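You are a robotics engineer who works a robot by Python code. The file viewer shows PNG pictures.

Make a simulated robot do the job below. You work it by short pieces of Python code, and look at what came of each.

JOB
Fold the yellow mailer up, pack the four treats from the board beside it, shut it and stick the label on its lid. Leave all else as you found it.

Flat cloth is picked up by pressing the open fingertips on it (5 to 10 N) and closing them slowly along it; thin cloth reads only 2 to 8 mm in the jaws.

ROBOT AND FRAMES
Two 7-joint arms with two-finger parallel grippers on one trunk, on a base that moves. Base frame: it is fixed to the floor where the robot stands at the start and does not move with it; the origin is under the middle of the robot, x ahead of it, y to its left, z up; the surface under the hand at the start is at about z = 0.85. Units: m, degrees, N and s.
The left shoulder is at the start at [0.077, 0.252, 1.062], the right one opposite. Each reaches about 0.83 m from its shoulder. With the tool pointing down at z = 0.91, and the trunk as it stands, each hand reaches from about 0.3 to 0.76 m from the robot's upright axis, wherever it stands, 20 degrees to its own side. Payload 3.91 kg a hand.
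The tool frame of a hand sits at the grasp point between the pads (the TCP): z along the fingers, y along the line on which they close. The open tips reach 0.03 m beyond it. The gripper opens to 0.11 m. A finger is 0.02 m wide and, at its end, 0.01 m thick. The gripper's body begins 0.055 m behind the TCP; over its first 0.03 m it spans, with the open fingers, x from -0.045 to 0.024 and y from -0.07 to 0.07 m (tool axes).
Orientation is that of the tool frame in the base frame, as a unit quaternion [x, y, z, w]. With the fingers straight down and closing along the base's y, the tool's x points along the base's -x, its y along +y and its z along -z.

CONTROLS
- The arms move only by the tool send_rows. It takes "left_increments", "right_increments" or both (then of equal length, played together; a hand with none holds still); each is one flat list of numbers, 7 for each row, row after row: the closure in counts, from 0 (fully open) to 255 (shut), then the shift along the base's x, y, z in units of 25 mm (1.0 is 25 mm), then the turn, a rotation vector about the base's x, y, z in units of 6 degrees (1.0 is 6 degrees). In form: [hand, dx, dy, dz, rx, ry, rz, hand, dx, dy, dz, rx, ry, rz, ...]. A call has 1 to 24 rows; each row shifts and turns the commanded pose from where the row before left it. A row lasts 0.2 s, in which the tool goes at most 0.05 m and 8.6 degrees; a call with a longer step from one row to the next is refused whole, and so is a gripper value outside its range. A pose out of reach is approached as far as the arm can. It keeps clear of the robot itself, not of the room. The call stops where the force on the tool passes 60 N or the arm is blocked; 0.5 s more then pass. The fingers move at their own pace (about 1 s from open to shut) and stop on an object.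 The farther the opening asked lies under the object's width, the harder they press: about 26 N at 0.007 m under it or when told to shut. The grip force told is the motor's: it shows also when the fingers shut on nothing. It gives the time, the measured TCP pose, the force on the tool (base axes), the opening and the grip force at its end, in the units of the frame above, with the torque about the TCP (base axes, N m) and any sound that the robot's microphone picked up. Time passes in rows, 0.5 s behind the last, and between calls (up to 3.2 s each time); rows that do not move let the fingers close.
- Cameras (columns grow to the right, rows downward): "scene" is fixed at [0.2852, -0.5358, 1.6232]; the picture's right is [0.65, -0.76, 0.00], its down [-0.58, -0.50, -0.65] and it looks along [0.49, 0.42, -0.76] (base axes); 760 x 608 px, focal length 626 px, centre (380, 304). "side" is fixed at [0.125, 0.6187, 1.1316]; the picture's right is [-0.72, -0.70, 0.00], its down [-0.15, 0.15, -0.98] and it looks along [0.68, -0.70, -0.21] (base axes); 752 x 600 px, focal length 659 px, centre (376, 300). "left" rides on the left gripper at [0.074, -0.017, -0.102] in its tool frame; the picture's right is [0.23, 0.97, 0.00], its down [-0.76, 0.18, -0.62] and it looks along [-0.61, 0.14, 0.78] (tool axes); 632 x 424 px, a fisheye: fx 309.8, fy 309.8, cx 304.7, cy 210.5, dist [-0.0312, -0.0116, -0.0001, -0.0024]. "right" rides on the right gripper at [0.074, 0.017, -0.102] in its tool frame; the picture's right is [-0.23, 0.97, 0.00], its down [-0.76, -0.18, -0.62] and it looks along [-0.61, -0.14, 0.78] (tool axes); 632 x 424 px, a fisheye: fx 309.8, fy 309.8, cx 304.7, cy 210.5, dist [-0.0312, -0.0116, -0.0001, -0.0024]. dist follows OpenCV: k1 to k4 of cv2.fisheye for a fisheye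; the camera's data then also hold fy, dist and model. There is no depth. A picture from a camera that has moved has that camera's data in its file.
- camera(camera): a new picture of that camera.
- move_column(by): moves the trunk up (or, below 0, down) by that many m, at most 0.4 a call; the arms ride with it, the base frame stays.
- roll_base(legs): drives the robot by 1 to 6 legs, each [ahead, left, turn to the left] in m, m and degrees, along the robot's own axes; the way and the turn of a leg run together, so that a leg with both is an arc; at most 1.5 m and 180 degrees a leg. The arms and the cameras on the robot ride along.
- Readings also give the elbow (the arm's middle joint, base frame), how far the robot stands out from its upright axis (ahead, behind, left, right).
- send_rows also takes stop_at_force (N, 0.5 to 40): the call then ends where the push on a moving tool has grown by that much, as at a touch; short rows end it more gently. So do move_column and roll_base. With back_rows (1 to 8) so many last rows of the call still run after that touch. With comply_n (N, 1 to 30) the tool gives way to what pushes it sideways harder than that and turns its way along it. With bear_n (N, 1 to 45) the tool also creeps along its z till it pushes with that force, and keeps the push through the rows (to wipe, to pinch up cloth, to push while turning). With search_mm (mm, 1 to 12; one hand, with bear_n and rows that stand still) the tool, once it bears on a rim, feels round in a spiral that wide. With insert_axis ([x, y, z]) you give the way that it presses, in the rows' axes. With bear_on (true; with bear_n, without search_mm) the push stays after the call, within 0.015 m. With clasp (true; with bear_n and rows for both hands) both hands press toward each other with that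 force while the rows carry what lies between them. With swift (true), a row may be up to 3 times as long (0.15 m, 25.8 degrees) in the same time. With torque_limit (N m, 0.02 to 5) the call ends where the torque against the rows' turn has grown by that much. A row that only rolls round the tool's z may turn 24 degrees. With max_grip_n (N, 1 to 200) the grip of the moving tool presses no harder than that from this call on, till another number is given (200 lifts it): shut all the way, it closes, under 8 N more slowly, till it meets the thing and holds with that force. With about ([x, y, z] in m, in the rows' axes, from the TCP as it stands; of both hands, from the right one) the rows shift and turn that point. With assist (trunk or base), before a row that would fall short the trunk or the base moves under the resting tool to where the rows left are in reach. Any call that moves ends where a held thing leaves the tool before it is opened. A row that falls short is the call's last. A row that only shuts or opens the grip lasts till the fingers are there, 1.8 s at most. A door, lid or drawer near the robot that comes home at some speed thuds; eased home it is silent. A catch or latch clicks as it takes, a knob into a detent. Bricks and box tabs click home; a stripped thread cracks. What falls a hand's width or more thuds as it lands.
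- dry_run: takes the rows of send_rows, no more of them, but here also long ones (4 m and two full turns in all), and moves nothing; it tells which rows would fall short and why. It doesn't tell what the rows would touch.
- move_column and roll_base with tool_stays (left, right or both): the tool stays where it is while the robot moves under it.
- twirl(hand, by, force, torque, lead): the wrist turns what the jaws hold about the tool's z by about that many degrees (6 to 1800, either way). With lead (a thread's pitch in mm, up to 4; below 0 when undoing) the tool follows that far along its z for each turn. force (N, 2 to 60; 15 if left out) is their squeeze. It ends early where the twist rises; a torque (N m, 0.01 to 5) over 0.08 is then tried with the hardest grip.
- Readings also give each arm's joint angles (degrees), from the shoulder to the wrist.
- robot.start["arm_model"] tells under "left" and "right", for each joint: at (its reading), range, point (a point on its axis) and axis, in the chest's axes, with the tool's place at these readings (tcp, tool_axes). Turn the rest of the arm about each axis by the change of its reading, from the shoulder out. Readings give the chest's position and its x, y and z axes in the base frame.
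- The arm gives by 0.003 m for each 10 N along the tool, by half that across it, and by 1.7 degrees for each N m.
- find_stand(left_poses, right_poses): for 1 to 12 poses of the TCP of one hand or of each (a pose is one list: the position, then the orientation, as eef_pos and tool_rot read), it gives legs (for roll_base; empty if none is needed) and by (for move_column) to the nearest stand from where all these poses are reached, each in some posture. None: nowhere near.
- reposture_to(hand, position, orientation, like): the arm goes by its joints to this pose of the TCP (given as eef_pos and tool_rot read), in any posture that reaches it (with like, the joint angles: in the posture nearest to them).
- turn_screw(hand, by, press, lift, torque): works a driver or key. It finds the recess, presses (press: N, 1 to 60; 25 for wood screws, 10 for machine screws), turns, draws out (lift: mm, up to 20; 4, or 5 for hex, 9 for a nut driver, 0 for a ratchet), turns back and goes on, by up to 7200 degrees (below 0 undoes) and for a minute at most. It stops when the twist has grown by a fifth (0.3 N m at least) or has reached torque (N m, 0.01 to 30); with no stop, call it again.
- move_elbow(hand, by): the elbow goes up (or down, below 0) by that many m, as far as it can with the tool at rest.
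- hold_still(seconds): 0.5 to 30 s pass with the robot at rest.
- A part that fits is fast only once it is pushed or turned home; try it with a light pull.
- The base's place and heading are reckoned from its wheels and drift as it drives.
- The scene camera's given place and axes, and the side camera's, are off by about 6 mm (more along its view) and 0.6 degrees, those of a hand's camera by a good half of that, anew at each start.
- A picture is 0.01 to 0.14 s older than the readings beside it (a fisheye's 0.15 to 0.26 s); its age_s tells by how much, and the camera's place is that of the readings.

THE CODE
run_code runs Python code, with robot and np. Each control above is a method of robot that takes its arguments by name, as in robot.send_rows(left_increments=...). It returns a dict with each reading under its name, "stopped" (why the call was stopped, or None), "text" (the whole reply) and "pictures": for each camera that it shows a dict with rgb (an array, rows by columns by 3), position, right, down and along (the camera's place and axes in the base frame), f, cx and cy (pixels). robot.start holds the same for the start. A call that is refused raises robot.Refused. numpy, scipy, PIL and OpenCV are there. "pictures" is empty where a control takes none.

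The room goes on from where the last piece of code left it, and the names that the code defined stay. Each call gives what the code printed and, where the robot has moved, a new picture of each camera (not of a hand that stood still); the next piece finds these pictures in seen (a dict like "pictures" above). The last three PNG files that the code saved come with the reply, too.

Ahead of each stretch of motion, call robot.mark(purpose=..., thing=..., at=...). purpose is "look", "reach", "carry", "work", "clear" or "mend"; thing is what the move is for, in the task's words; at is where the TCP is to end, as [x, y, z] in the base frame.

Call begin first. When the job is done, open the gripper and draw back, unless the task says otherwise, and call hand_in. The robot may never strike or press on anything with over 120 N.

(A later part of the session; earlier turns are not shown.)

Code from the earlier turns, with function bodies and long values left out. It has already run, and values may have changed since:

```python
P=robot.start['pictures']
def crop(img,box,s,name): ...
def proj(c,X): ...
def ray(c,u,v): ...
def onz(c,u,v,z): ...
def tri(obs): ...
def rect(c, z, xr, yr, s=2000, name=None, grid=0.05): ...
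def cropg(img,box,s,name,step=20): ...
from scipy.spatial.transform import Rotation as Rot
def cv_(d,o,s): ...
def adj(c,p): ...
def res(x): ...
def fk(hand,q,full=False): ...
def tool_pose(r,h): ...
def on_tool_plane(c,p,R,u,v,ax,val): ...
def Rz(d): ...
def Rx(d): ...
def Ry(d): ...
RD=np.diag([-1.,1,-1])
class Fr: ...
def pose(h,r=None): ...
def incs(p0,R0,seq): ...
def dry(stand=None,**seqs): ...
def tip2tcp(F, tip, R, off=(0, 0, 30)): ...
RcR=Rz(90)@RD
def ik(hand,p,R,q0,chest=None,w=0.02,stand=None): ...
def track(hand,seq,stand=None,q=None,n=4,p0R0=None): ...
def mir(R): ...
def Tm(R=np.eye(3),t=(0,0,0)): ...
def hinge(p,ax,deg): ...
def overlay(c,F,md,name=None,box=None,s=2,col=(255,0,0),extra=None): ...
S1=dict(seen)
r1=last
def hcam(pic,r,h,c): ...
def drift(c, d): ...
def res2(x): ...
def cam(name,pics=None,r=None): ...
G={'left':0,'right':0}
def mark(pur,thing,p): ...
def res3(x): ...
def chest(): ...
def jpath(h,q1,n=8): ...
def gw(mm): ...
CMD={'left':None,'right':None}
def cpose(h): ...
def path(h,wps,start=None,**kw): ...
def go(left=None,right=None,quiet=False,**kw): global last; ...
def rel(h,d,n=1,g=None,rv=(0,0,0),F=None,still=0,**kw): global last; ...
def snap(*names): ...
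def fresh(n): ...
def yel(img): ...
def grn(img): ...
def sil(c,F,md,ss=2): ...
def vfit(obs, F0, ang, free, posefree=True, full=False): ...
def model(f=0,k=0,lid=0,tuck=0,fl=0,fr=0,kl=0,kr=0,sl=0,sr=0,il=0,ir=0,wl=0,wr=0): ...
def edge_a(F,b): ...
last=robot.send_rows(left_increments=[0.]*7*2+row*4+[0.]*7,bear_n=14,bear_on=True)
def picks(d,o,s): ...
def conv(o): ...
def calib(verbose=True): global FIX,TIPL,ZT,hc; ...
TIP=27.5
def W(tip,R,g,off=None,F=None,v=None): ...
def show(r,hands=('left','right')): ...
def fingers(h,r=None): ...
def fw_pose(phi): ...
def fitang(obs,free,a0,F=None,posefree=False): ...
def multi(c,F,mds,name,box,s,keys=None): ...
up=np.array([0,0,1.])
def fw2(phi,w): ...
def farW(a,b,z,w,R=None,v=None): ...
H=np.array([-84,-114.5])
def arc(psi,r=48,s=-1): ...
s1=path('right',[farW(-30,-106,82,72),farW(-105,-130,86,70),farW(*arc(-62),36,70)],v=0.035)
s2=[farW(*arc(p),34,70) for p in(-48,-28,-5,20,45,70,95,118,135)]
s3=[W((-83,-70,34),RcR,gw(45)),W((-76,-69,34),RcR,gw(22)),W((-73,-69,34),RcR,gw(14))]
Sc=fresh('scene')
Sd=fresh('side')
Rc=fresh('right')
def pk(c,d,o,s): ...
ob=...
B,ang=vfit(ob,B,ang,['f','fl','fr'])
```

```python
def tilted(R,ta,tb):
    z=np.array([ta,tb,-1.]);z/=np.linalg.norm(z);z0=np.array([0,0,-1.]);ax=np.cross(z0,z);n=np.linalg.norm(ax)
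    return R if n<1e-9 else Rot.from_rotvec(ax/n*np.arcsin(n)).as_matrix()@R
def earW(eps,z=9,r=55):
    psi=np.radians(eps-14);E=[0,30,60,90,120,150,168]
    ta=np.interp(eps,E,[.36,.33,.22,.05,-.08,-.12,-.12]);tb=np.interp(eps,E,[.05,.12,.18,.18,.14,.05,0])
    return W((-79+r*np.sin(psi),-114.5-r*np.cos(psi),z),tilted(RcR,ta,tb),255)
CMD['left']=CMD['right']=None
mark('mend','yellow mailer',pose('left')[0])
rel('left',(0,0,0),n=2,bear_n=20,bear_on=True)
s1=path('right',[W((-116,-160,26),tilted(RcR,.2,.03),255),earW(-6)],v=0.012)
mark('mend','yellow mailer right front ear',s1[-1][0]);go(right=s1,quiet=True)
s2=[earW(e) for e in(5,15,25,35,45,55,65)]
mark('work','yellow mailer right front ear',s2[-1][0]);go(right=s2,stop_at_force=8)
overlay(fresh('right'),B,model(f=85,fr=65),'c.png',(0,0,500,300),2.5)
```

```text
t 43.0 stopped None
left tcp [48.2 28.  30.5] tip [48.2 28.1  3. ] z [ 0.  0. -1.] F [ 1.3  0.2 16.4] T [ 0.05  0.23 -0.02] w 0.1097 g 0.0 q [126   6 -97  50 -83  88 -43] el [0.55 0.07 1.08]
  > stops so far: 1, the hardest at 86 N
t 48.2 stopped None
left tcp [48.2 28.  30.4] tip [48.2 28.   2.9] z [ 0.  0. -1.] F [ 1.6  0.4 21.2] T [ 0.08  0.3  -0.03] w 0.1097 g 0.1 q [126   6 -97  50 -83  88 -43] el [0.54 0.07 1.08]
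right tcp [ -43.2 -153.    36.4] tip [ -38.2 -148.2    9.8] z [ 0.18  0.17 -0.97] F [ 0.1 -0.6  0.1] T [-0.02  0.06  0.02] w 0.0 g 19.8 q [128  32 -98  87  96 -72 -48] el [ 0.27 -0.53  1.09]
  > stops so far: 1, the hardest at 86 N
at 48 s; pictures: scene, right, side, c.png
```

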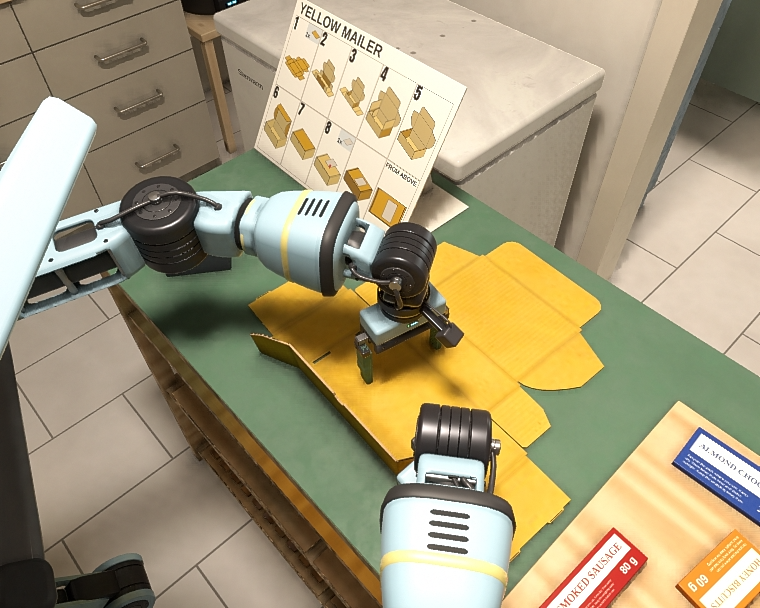

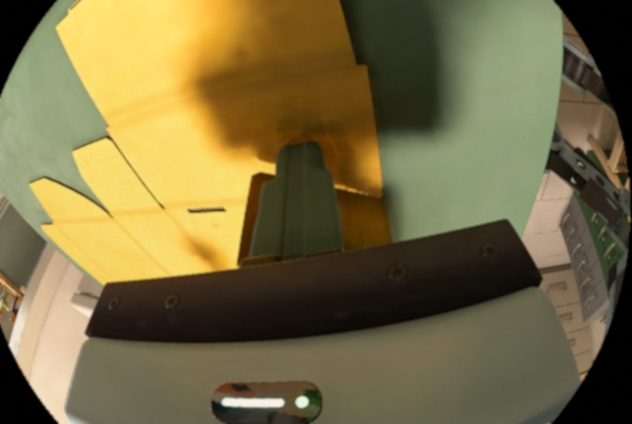

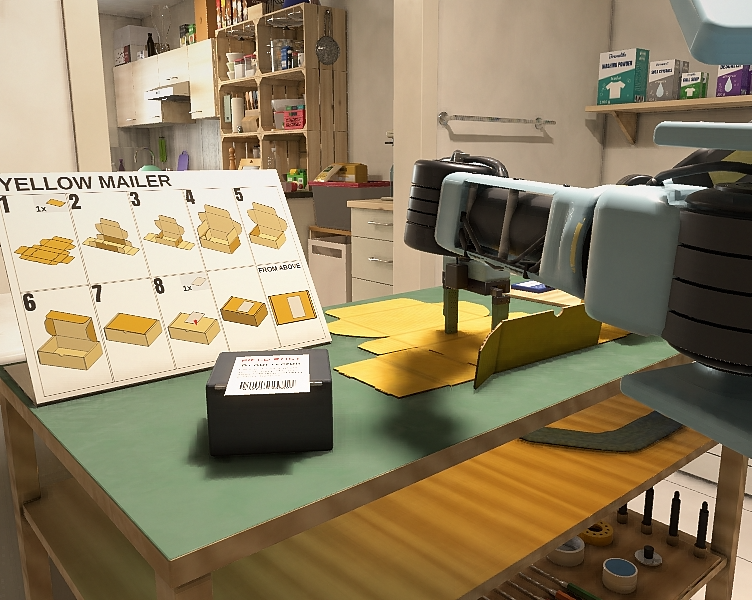

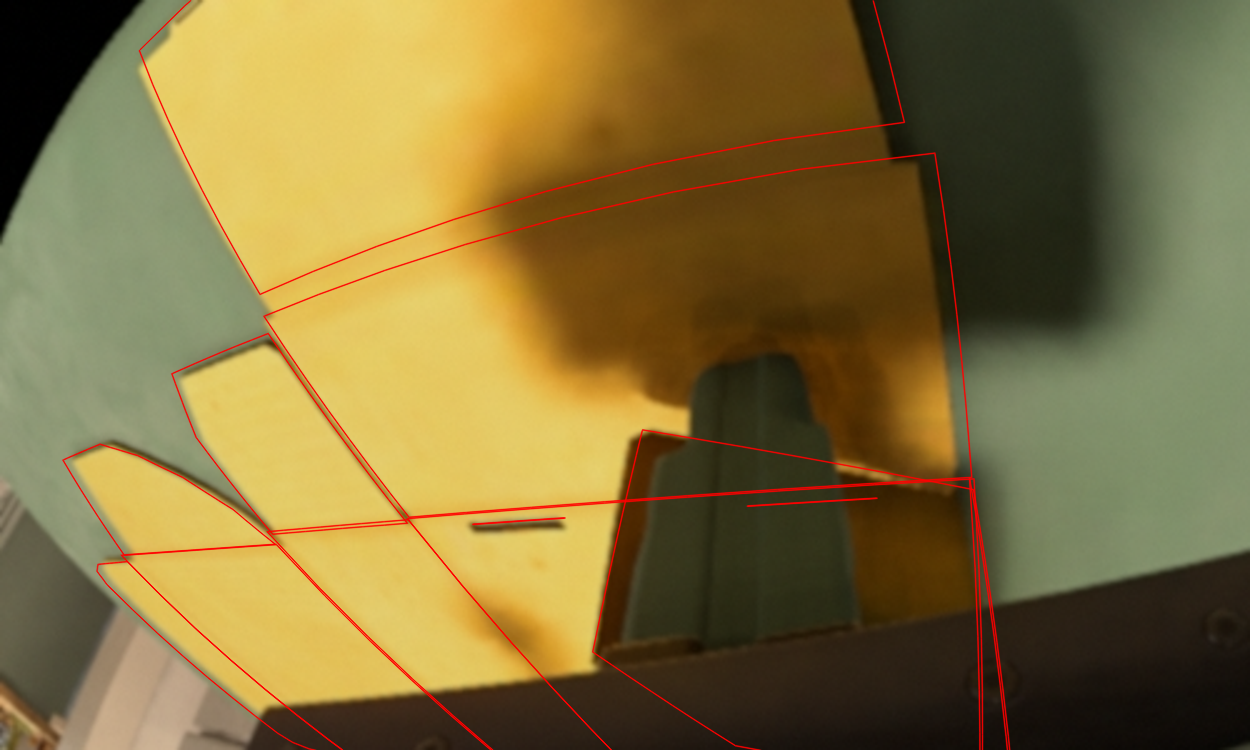

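```python
s2=[earW(e) for e in(80,97,114,130,145,157,165,168)]
mark('work','yellow mailer right front ear',s2[-1][0]);go(right=s2+[s2[-1]]*2,stop_at_force=10)
if not last['stopped']:
    Rc1=fresh('right');overlay(Rc1,B,model(f=81,fr=168),'b.png',(100,0,550,300),2.5)
    s3=[earW(e,z) for e,z in((158,9),(138,9),(115,10),(92,12),(70,16),(58,22))]
    mark('clear','yellow mailer right front ear',s3[-1][0]);go(right=s3)
    multi(fresh('right'),B,[model(f=81,fr=a) for a in(70,80,90)],'c.png',(100,0,550,300),2.5,['feR','base','sideR'])
```

```text
t 53.0 stopped None
left tcp [48.2 28.  30.4] tip [48.2 28.1  2.9] z [ 0.  0. -1.] F [ 1.4  1.3 21. ] T [ 0.06  0.24 -0.02] w 0.1097 g 0.0 q [127   6 -96  50 -83  88 -43] el [0.54 0.07 1.08]
right tcp [-52.7 -65.6  36. ] tip [-56.  -65.7   8.7] z [-0.12 -0.   -0.99] F [ 0.6 -0.6 -0.3] T [ 0.01 -0.02 -0.01] w 0.0 g 20.1 q [ 132   10 -101   69  106  -90  -46] el [ 0.35 -0.43  1.1 ]
  > stops so far: 1, the hardest at 86 N
t 54.6 stopped None
left tcp [48.2 28.  30.4] tip [48.2 28.1  2.9] z [ 0.  0. -1.] F [ 2.  -0.1 19. ] T [ 0.07  0.23 -0.05] w 0.1097 g 0.1 q [127   6 -96  50 -83  88 -43] el [0.54 0.07 1.08]
right tcp [ -46.7 -156.6   47. ] tip [ -40.6 -152.    20.6] z [ 0.22  0.17 -0.96] F [ 0.5  0.3 -0.5] T [-0.06 -0.03  0.  ] w 0.0 g 20.0 q [131  33 -98  90  95 -71 -46] el [ 0.27 -0.54  1.1 ]
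  > stops so far: 1, the hardest at 86 N
at 55 s; pictures: scene, right, side, b.png, c.png
```

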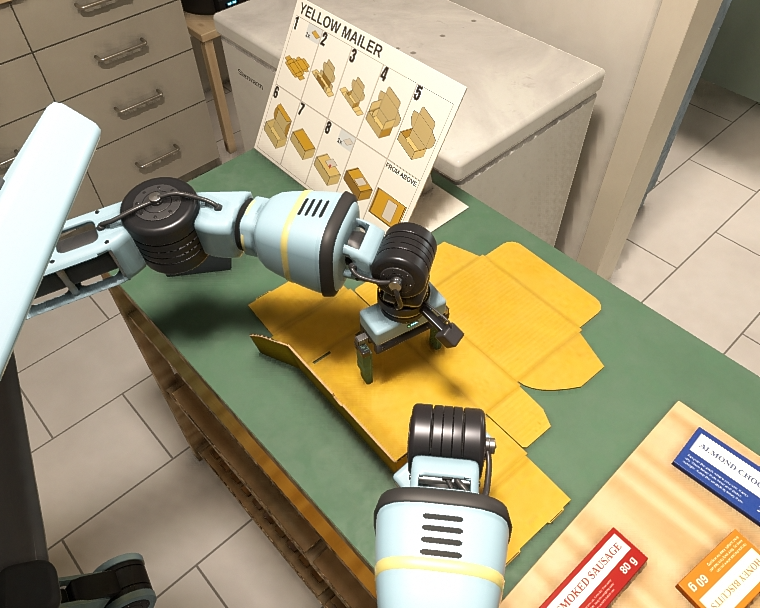

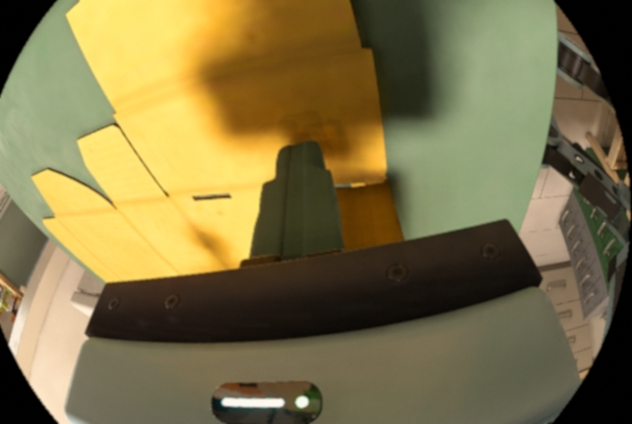

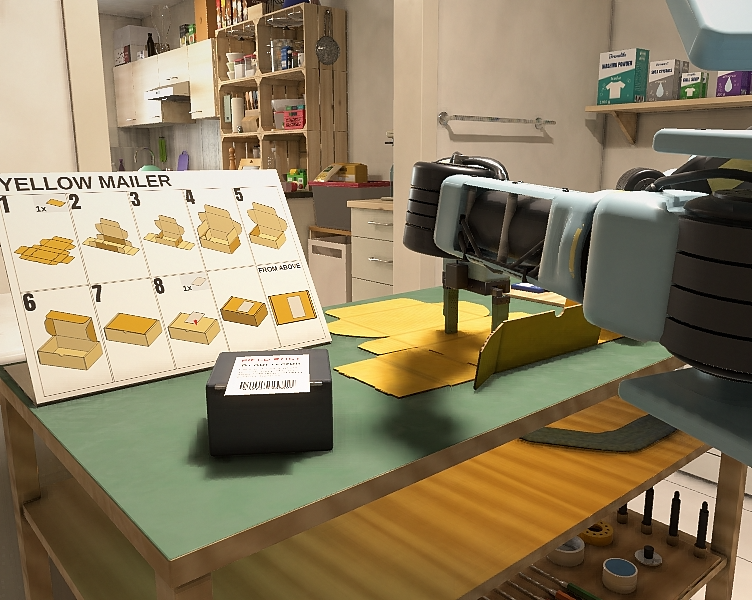

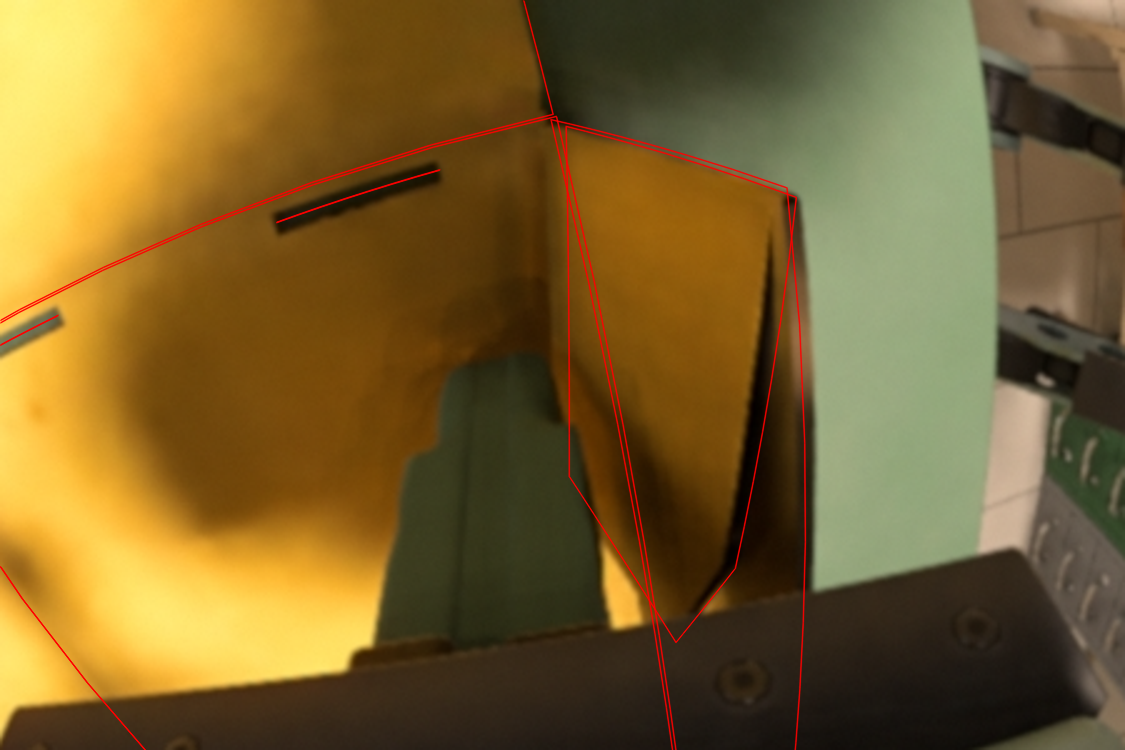

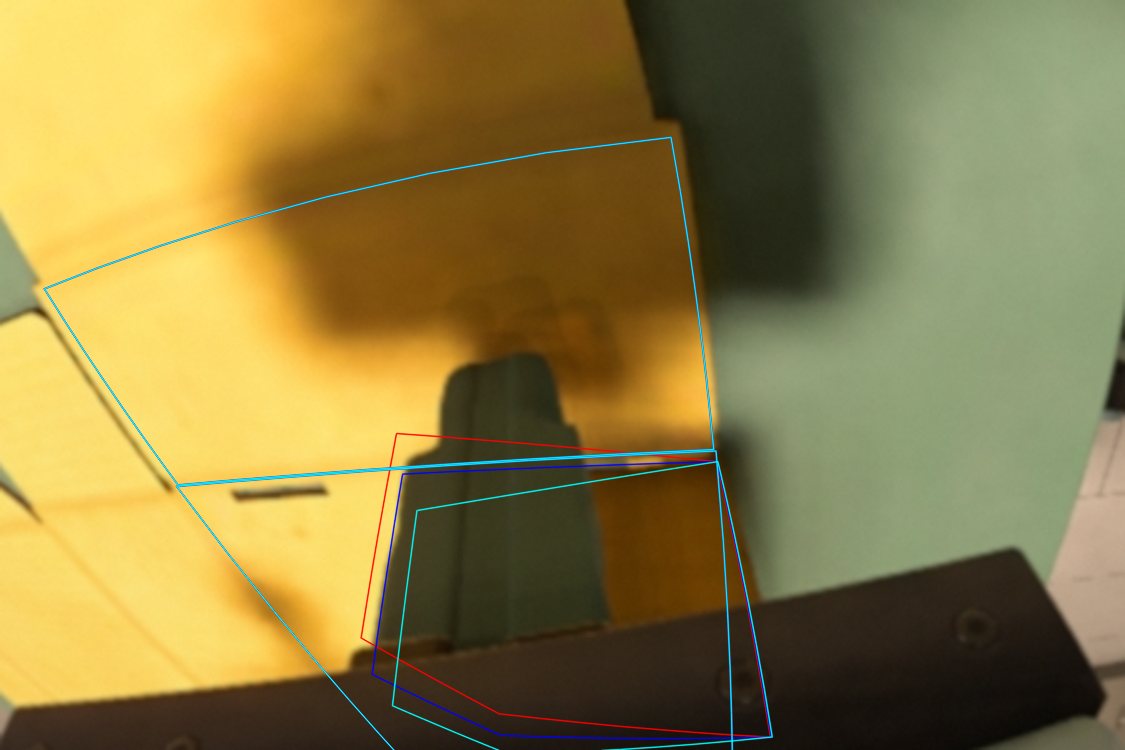

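```python
ang=dict(f=81,fl=-25,fr=81)
B3=Fr(0.590,-0.212,ZT,-16.5)
print([round(edge_a(B3,b),1) for b in(-273,-116,0,116)])
Rp=Ry(-9)@RcR
def wallpt(r,b,f=81): return (-78.5-r*np.cos(np.radians(f)),b,1+r*np.sin(np.radians(f)))
s1=path('right',[W((-55,-158,75),tilted(RcR,.18,.08),200),W((-80,-115,95),Rp,gw(40)),W(wallpt(88,-70),Rp,gw(36)),W(wallpt(38,-70),Rp,gw(30))],v=0.03)
print(len(s1),dry(right=s1))
mark('reach','yellow mailer front wall',s1[-1][0]);go(right=s1)
overlay(fresh('right'),B,model(**ang),'c.png',(100,0,550,300),2.5,extra=fingers('right'))
```

```text
[np.float64(-68.3), np.float64(-101.6), np.float64(-126.1), np.float64(-150.7)]
8 every row is in reach
t 56.9 stopped None
left tcp [48.2 28.  30.4] tip [48.2 28.1  2.9] z [ 0.  0. -1.] F [ 0.8  0.7 20.6] T [ 0.06  0.25 -0.03] w 0.1097 g 0.0 q [127   6 -96  50 -83  88 -43] el [0.55 0.08 1.08]
right tcp [-89.4 -71.8  63.6] tip [-85.2 -71.9  36.4] z [ 0.15 -0.   -0.99] F [ 0.3 -0.1  0.1] T [ 0.01 -0.02  0.  ] w 0.0298 g 0.0 q [ 137   22 -100   95   95  -80  -29] el [ 0.31 -0.48  1.13]
  > stops so far: 1, the hardest at 86 N
at 57 s; pictures: scene, right, side, c.png
```

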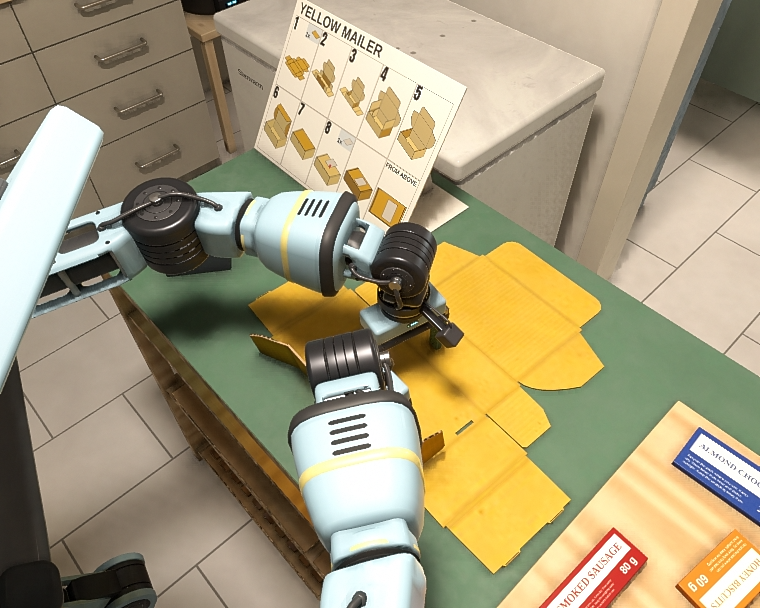

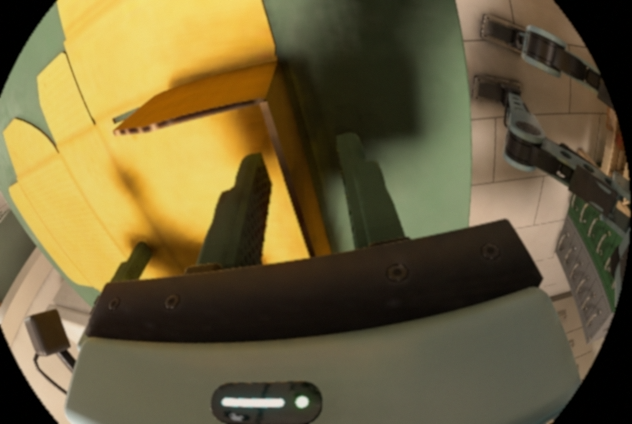

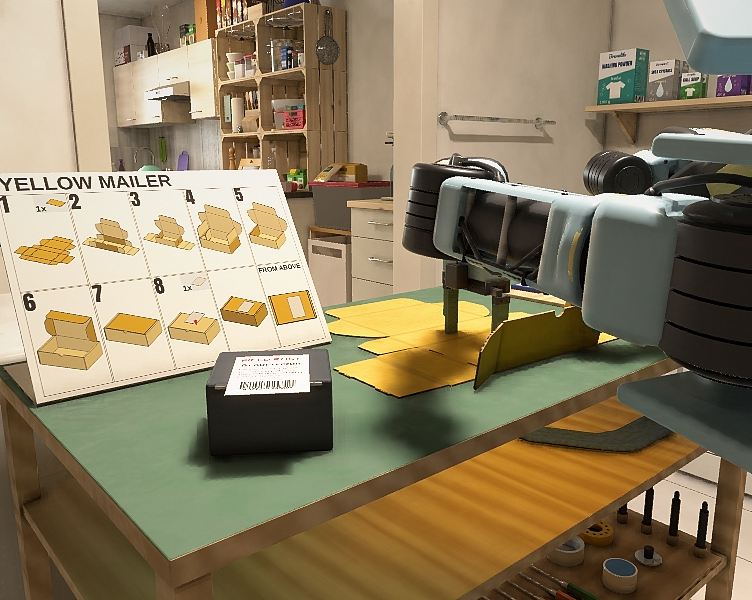

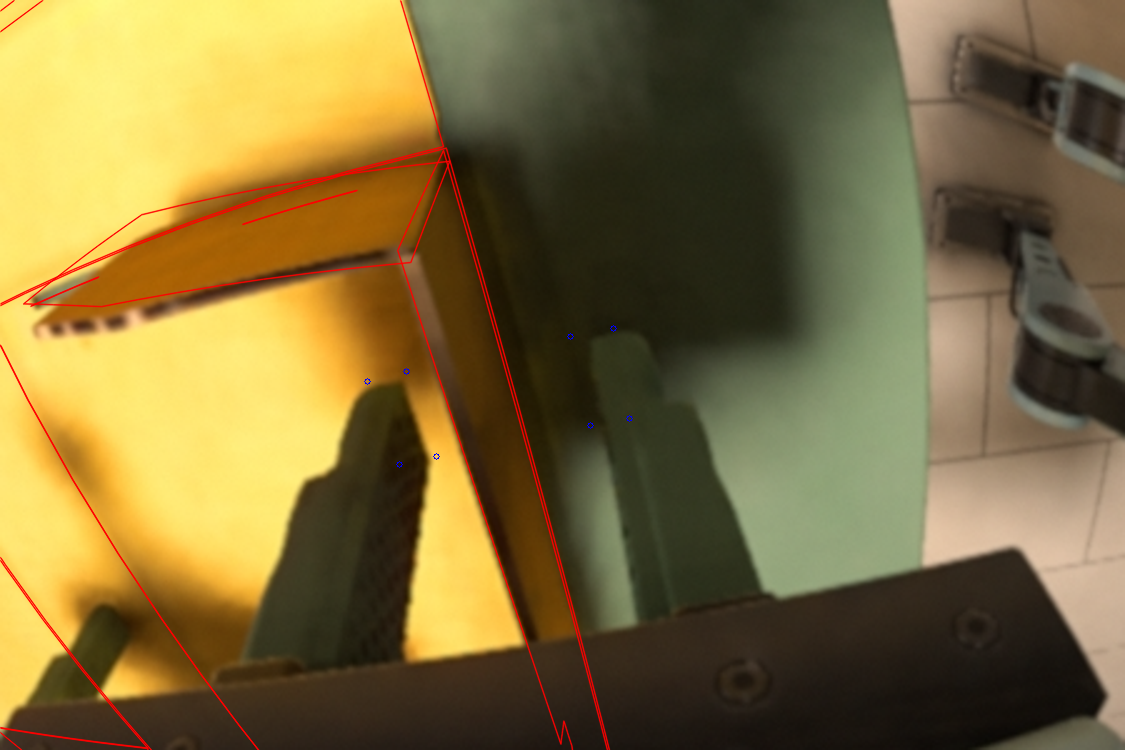

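```python
NOM={}
for h in('left','right'):
    c=S1[h];p,R=tool_pose(r1,h);Mc=np.stack([c['right'],c['down'],c['along']],1)
    sy=-1 if h=='left' else 1
    c0=P[h];p0,R0=tool_pose(robot.start,h);M0=np.stack([c0['right'],c0['down'],c0['along']],1)
    U,_,Vt=np.linalg.svd(R.T@Mc+R0.T@M0);NOM[h]=((R.T@(c['position']-p)+R0.T@(c0['position']-p0))/2,U@Vt);print(np.round(R.T@(c['position']-p)*1000,1),np.round(R0.T@(c0['position']-p0)*1000,1))
def settled(h,c=None):
    c=c or snap(h)[h];Mc=np.stack([c['right'],c['down'],c['along']],1);U,_,Vt=np.linalg.svd(Mc@NOM[h][1].T);R=U@Vt
    return c['position']-R@NOM[h][0],R
def resync(h): CMD[h]=settled(h)
def unbear(h):
    p,R=settled(h);F=abs(np.array(last[h+'_ft_force'])@R[:,2]);CMD[h]=(p+R[:,2]*0.00045*F,R)
def carry(h,F0,F1,n,extra=None):
    # rows that take the held box from frame F0 to F1
    p,R=cpose(h);pl=F0.inv(p);Rl=F0.R.T@R;out=[]
    for t in (1-np.cos(np.linspace(0,np.pi,n+1)[1:]))/2:
        F=Fr(*(F0.o+(F1.o-F0.o)*t),F0.yaw+(F1.yaw-F0.yaw)*t);out.append((F.p(pl),F.R@Rl,G[h]))
    return out
unbear('left')
pr,Rr=cpose('right');G['right']=255
sr=[(pr,Rr,255)]*4+carry('right',B,B3,8)
pl,Rl=settled('left')
sl=path('left',[(pl+up*0.035,Rl,40),W((20,80,100),Rz(60)@RD,200),W((-133,146,88),RD,255,F=B3)],v=0.03)
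print(len(sl),len(sr));n=max(len(sl),len(sr));print(dry(left=sl+[sl[-1]]*(n-len(sl)),right=sr+[sr[-1]]*(n-len(sr))))
mark('carry','yellow mailer',sr[-1][0]);go(left=sl,right=sr)
B=B3
overlay(fresh('scene'),B,model(f=81,fl=-25,fr=85),'a.png',(200,240,640,608),3)
overlay(fresh('left'),B,model(f=81,fl=-25,fr=85),'b.png',None,2)
```

```text
[  74.2  -16.7 -101.7] [  73.4  -18.  -102.7]
[  74.1   16.3 -100.8] [  75.7   17.7 -102.7]
15 12
every row is in reach
t 61.0 stopped None
left tcp [-170.2  151.8  111. ] tip [-170.2  151.8   83.5] z [ 0. -0. -1.] F [-0.2  0.1 -0.6] T [-0.01  0.02 -0.01] w 0.0 g 19.9 q [136  40 -85 121 -75  96 -92] el [0.55 0.27 1.11]
right tcp [-160.   -67.7   62.8] tip [-155.8  -68.4   35.6] z [ 0.16 -0.02 -0.99] F [-1.  -0.8  0.3] T [-0.1   0.01  0.01] w 0.0025 g 26.4 q [ 141   26 -101  112   95  -80  -10] el [ 0.29 -0.5   1.15]
  > stops so far: 1, the hardest at 86 N
at 61 s; pictures: scene, right, left, side, a.png, b.png
```

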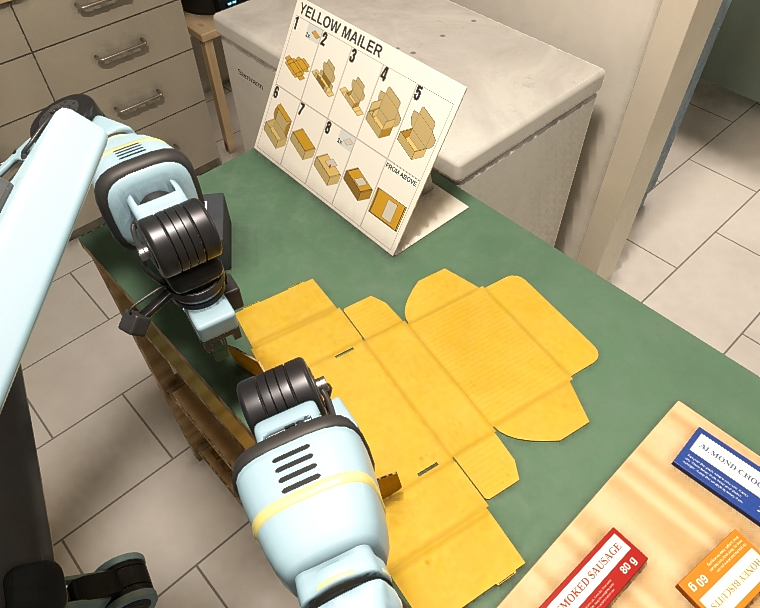

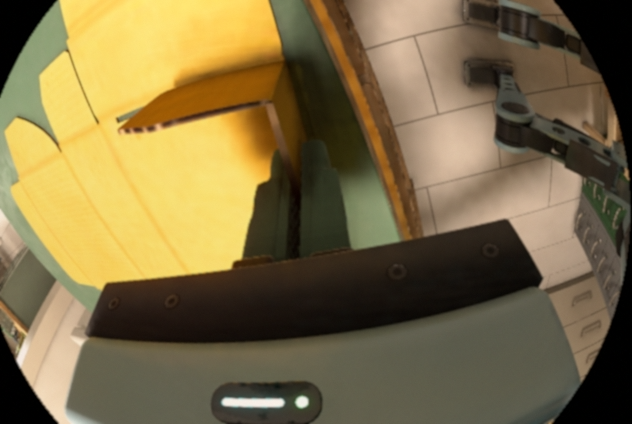

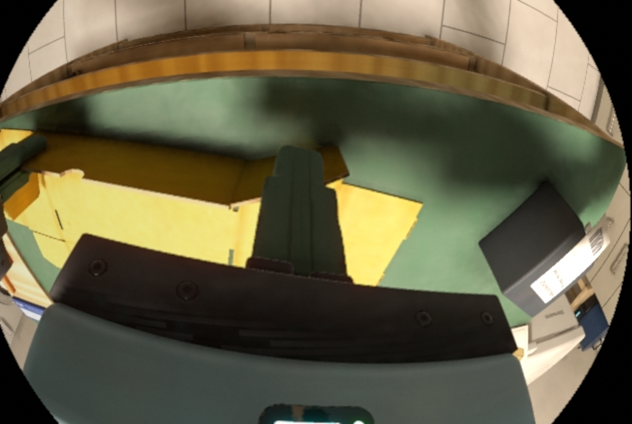

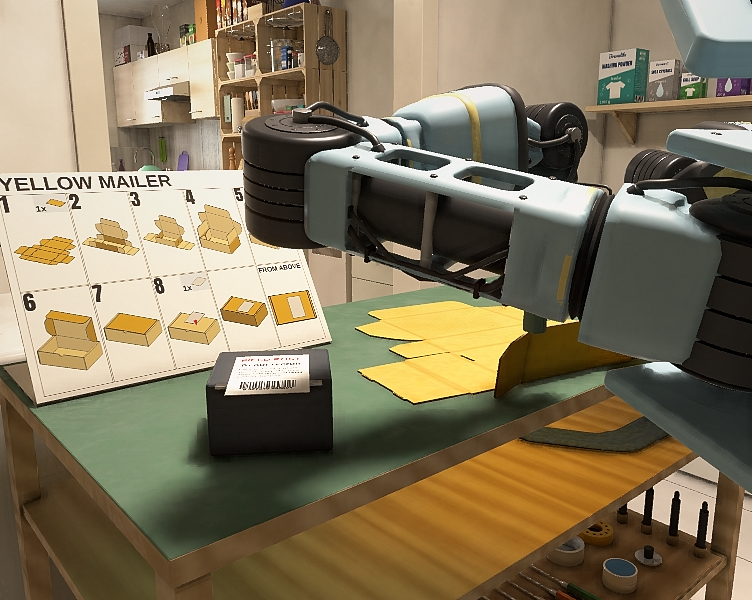

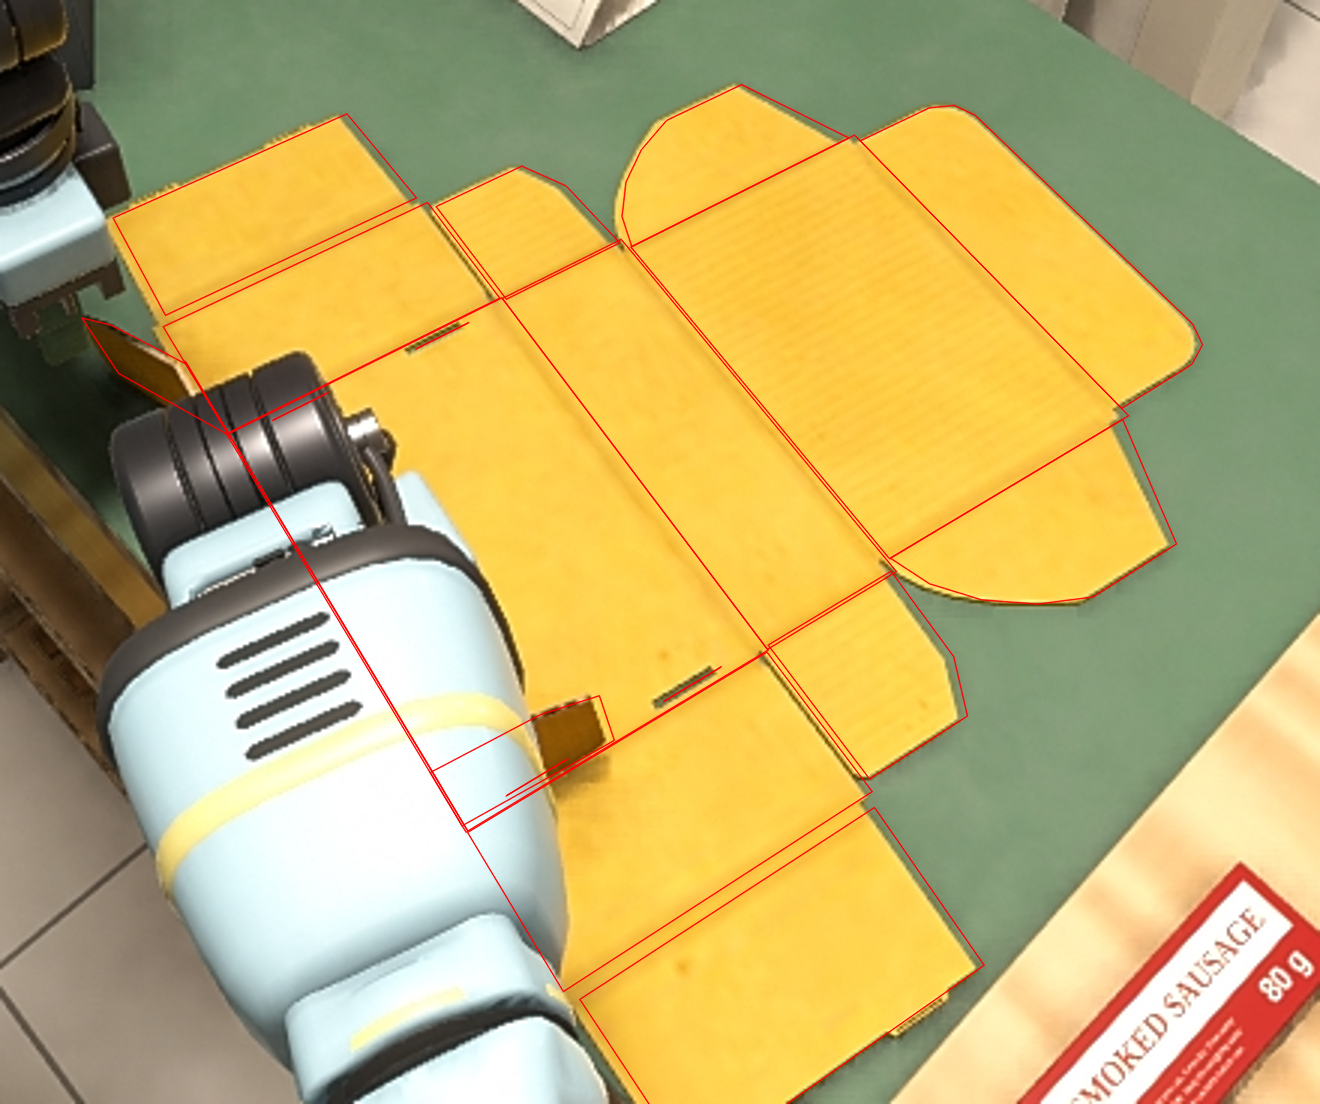

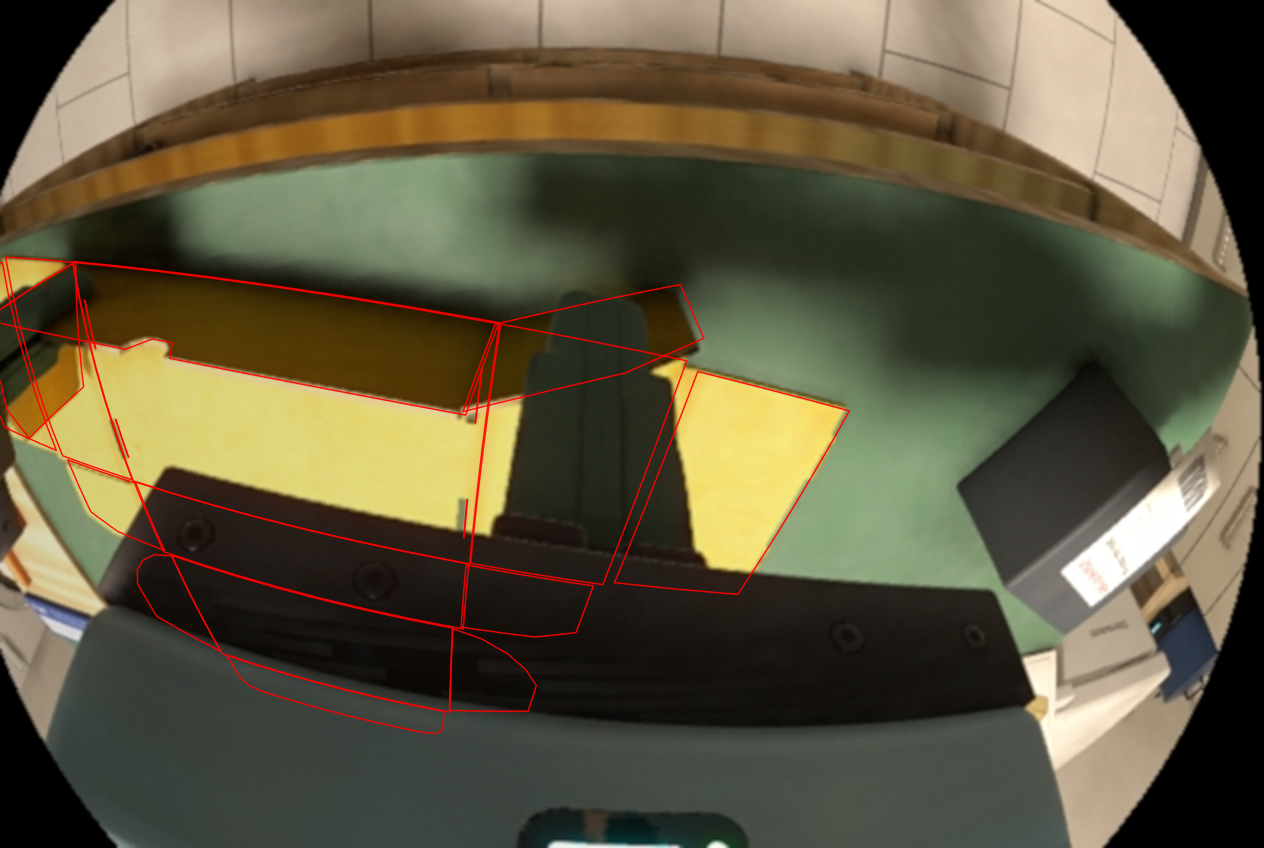

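```python
Sc=fresh('scene')
ob=pk(Sc,[('wingR',5,1170,545),('innerR',2,977,968),('keR',2,962,717),('innerL',1,108,217),('innerL',2,342,114),('wingL',5,737,86),('slotR1',0,654,706),('slotR1',1,714,670),('slotL1',0,406,351),('slotL1',1,461,325),('keL',2,517,166)],(200,240),3)
B,ang=vfit(ob,B,dict(f=81,fl=-25,fr=85),[])
resync('left')
def earL(eps,z=10,r=55):
    psi=np.radians(eps-14);E=[0,30,60,90,120,150,168]
    ta=np.interp(eps,E,[.2,.2,.14,.04,-.04,-.06,-.06]);tb=np.interp(eps,E,[0,.08,.18,.22,.16,.05,0])
    return W((-79+r*np.sin(psi),114.5+r*np.cos(psi),z),tilted(RD,ta,-tb),255)
s1=path('left',[W((-134,148,45),tilted(RD,.15,0),255),earL(-36,11)],v=0.025)
s2=[earL(e) for e in(-22,-5,15,38,62,86,110,132,150,162,169,170)]
print(dry(left=s1+s2))
mark('reach','yellow mailer left front ear',s1[-1][0]);go(left=s1,quiet=True)
mark('work','yellow mailer left front ear',s2[-1][0]);go(left=s2+[s2[-1]],stop_at_force=10)
overlay(fresh('left'),B,model(f=81,fl=168,fr=85),'b.png',(50,50,550,300),2.5)
```

```text
pose [ 0.5872 -0.2101  0.8529] -16.55 {'f': 81.0, 'fl': -25.0, 'fr': 85.0} res [-0.   0.4 -0.3 -0.  -0.6  0.4 -0.3  0.7 -0.2  0.3 -0.2 -0.   0.7 -0.9
 -0.  -0.4  1.2 -0.2  0.5 -0.3 -0.3  0.5]
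every row is in reach
t 71.1 stopped None
left tcp [-56.2  63.9  40.1] tip [-57.9  63.8  12.6] z [-0.06 -0.   -1.  ] F [ 0.9 -0.2 -0.9] T [-0.01 -0.02 -0.02] w 0.0 g 20.3 q [ 126   23  -91   98  -83   90 -101] el [0.56 0.17 1.08]
right tcp [-87.  -71.9  63. ] tip [-82.7 -72.   35.8] z [ 0.16 -0.   -0.99] F [-1.2 -0.3  0.3] T [0.01 0.02 0.  ] w 0.0025 g 25.8 q [ 139   26 -102  112   94  -79   -9] el [ 0.29 -0.5   1.15]
  > stops so far: 1, the hardest at 86 N
at 71 s; pictures: scene, left, side, b.png
```

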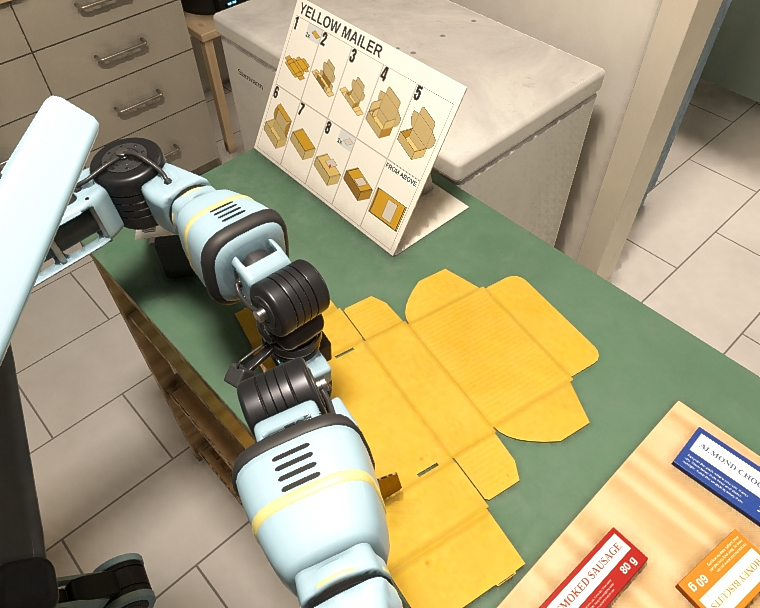

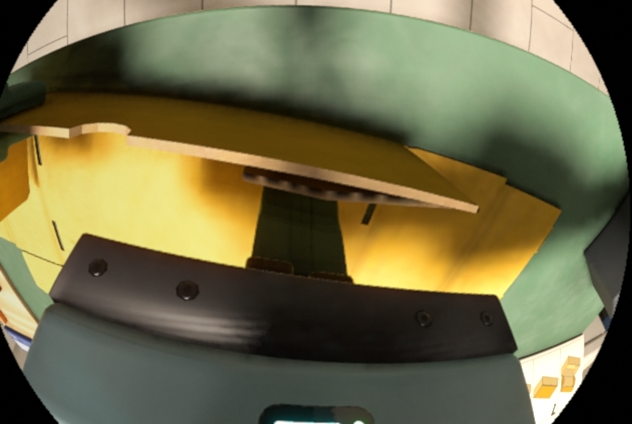

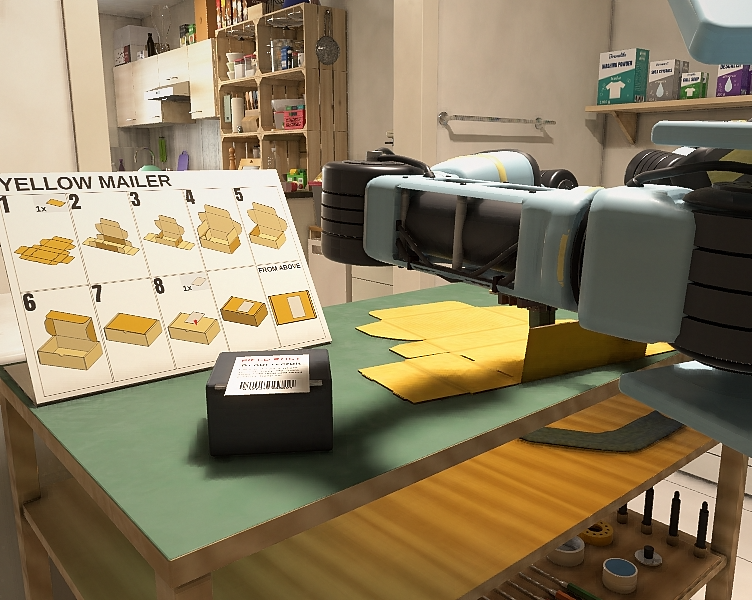

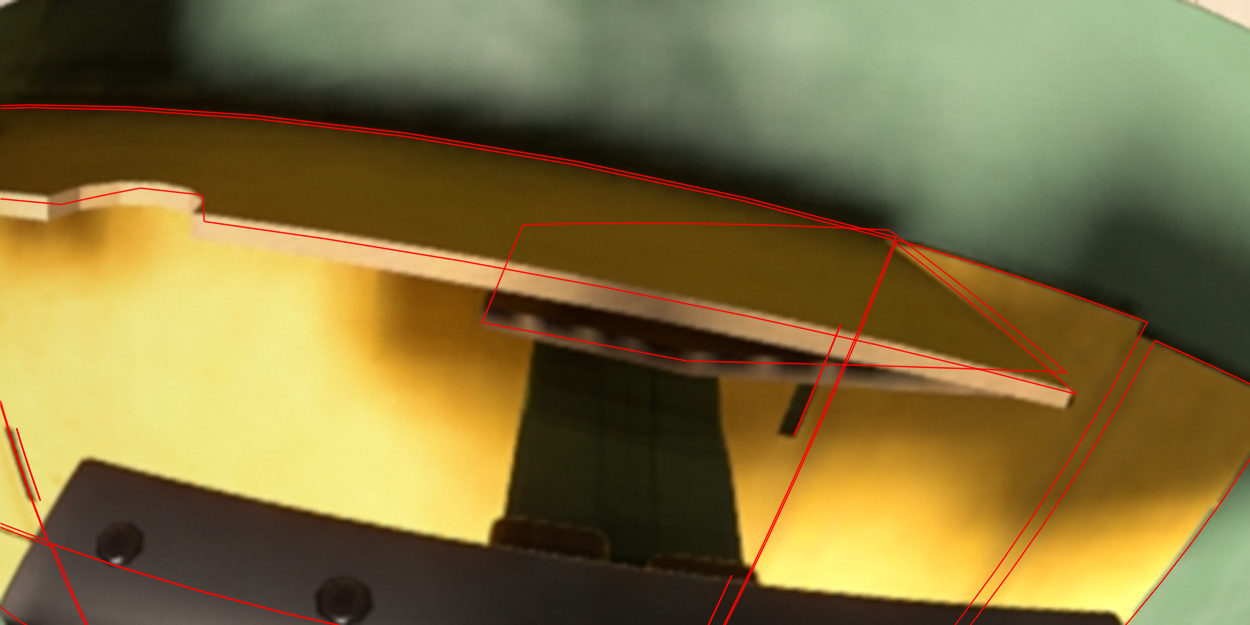

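```python
RL45=Rx(-45)@RD
def padL(a,b,z,R,w,v=None): return W((a,b,z),R,gw(w),(0,w/2+1,TIP),v=v)
sl=[earL(158,10),earL(135,11),earL(108,13),earL(82,20)]
sl+=path('left',[W((-5,165,50),Rx(-22)@RD,200),padL(80,207,50,Rx(-40)@RD,60),padL(116,208,13,RL45,70,0.02)],start=sl[-1][:2],v=0.035)
# G is read inside path for the first grip value
def rolled(h,base,deg,piv,F=None):
    F=F or B;p,R=base;Q=F.R@Rx(deg)@F.R.T;o=F.p(piv);return o+Q@(p-o),Q@R,G[h]
R0r=cpose('right')
sr=[(*R0r,255)]*(len(sl)-3)+[rolled('right',R0r,d,(0,-276,0)) for d in(1,2.8,4.2)]
print(len(sl),dry(left=sl,right=sr))
q=track('left',[sl[-1]])
mark('reach','yellow mailer left back ear',sl[-1][0]);go(left=sl,right=sr)
overlay(fresh('left'),B,model(f=81,fl=88,fr=85),'b.png',None,2,extra=fingers('left'))
```

```text
12 every row is in reach
l [ 103   36  -55   64  -74   83 -153] err 0mm 0.0 elbow [0.55 0.26 0.99] wrist [0.79 0.08 1.05]
t 74.4 stopped None
left tcp [110.9 202.1  62.6] tip [110.7 182.6  43.2] z [-0.01 -0.71 -0.71] F [0.2 0.3 0.5] T [ 0.03 -0.   -0.01] w 0.0699 g 0.1 q [ 112   40  -73   65  -61   76 -156] el [0.55 0.27 1.02]
right tcp [-87.7 -75.8  81.7] tip [-83.6 -74.   54.6] z [ 0.15  0.07 -0.99] F [-0.1 -0.9 -0.4] T [-0.11  0.02  0.  ] w 0.0025 g 25.5 q [139  29 -99 113  96 -78 -11] el [ 0.28 -0.51  1.15]
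  > stops so far: 1, the hardest at 86 N
at 74 s; pictures: scene, right, left, side, b.png
```

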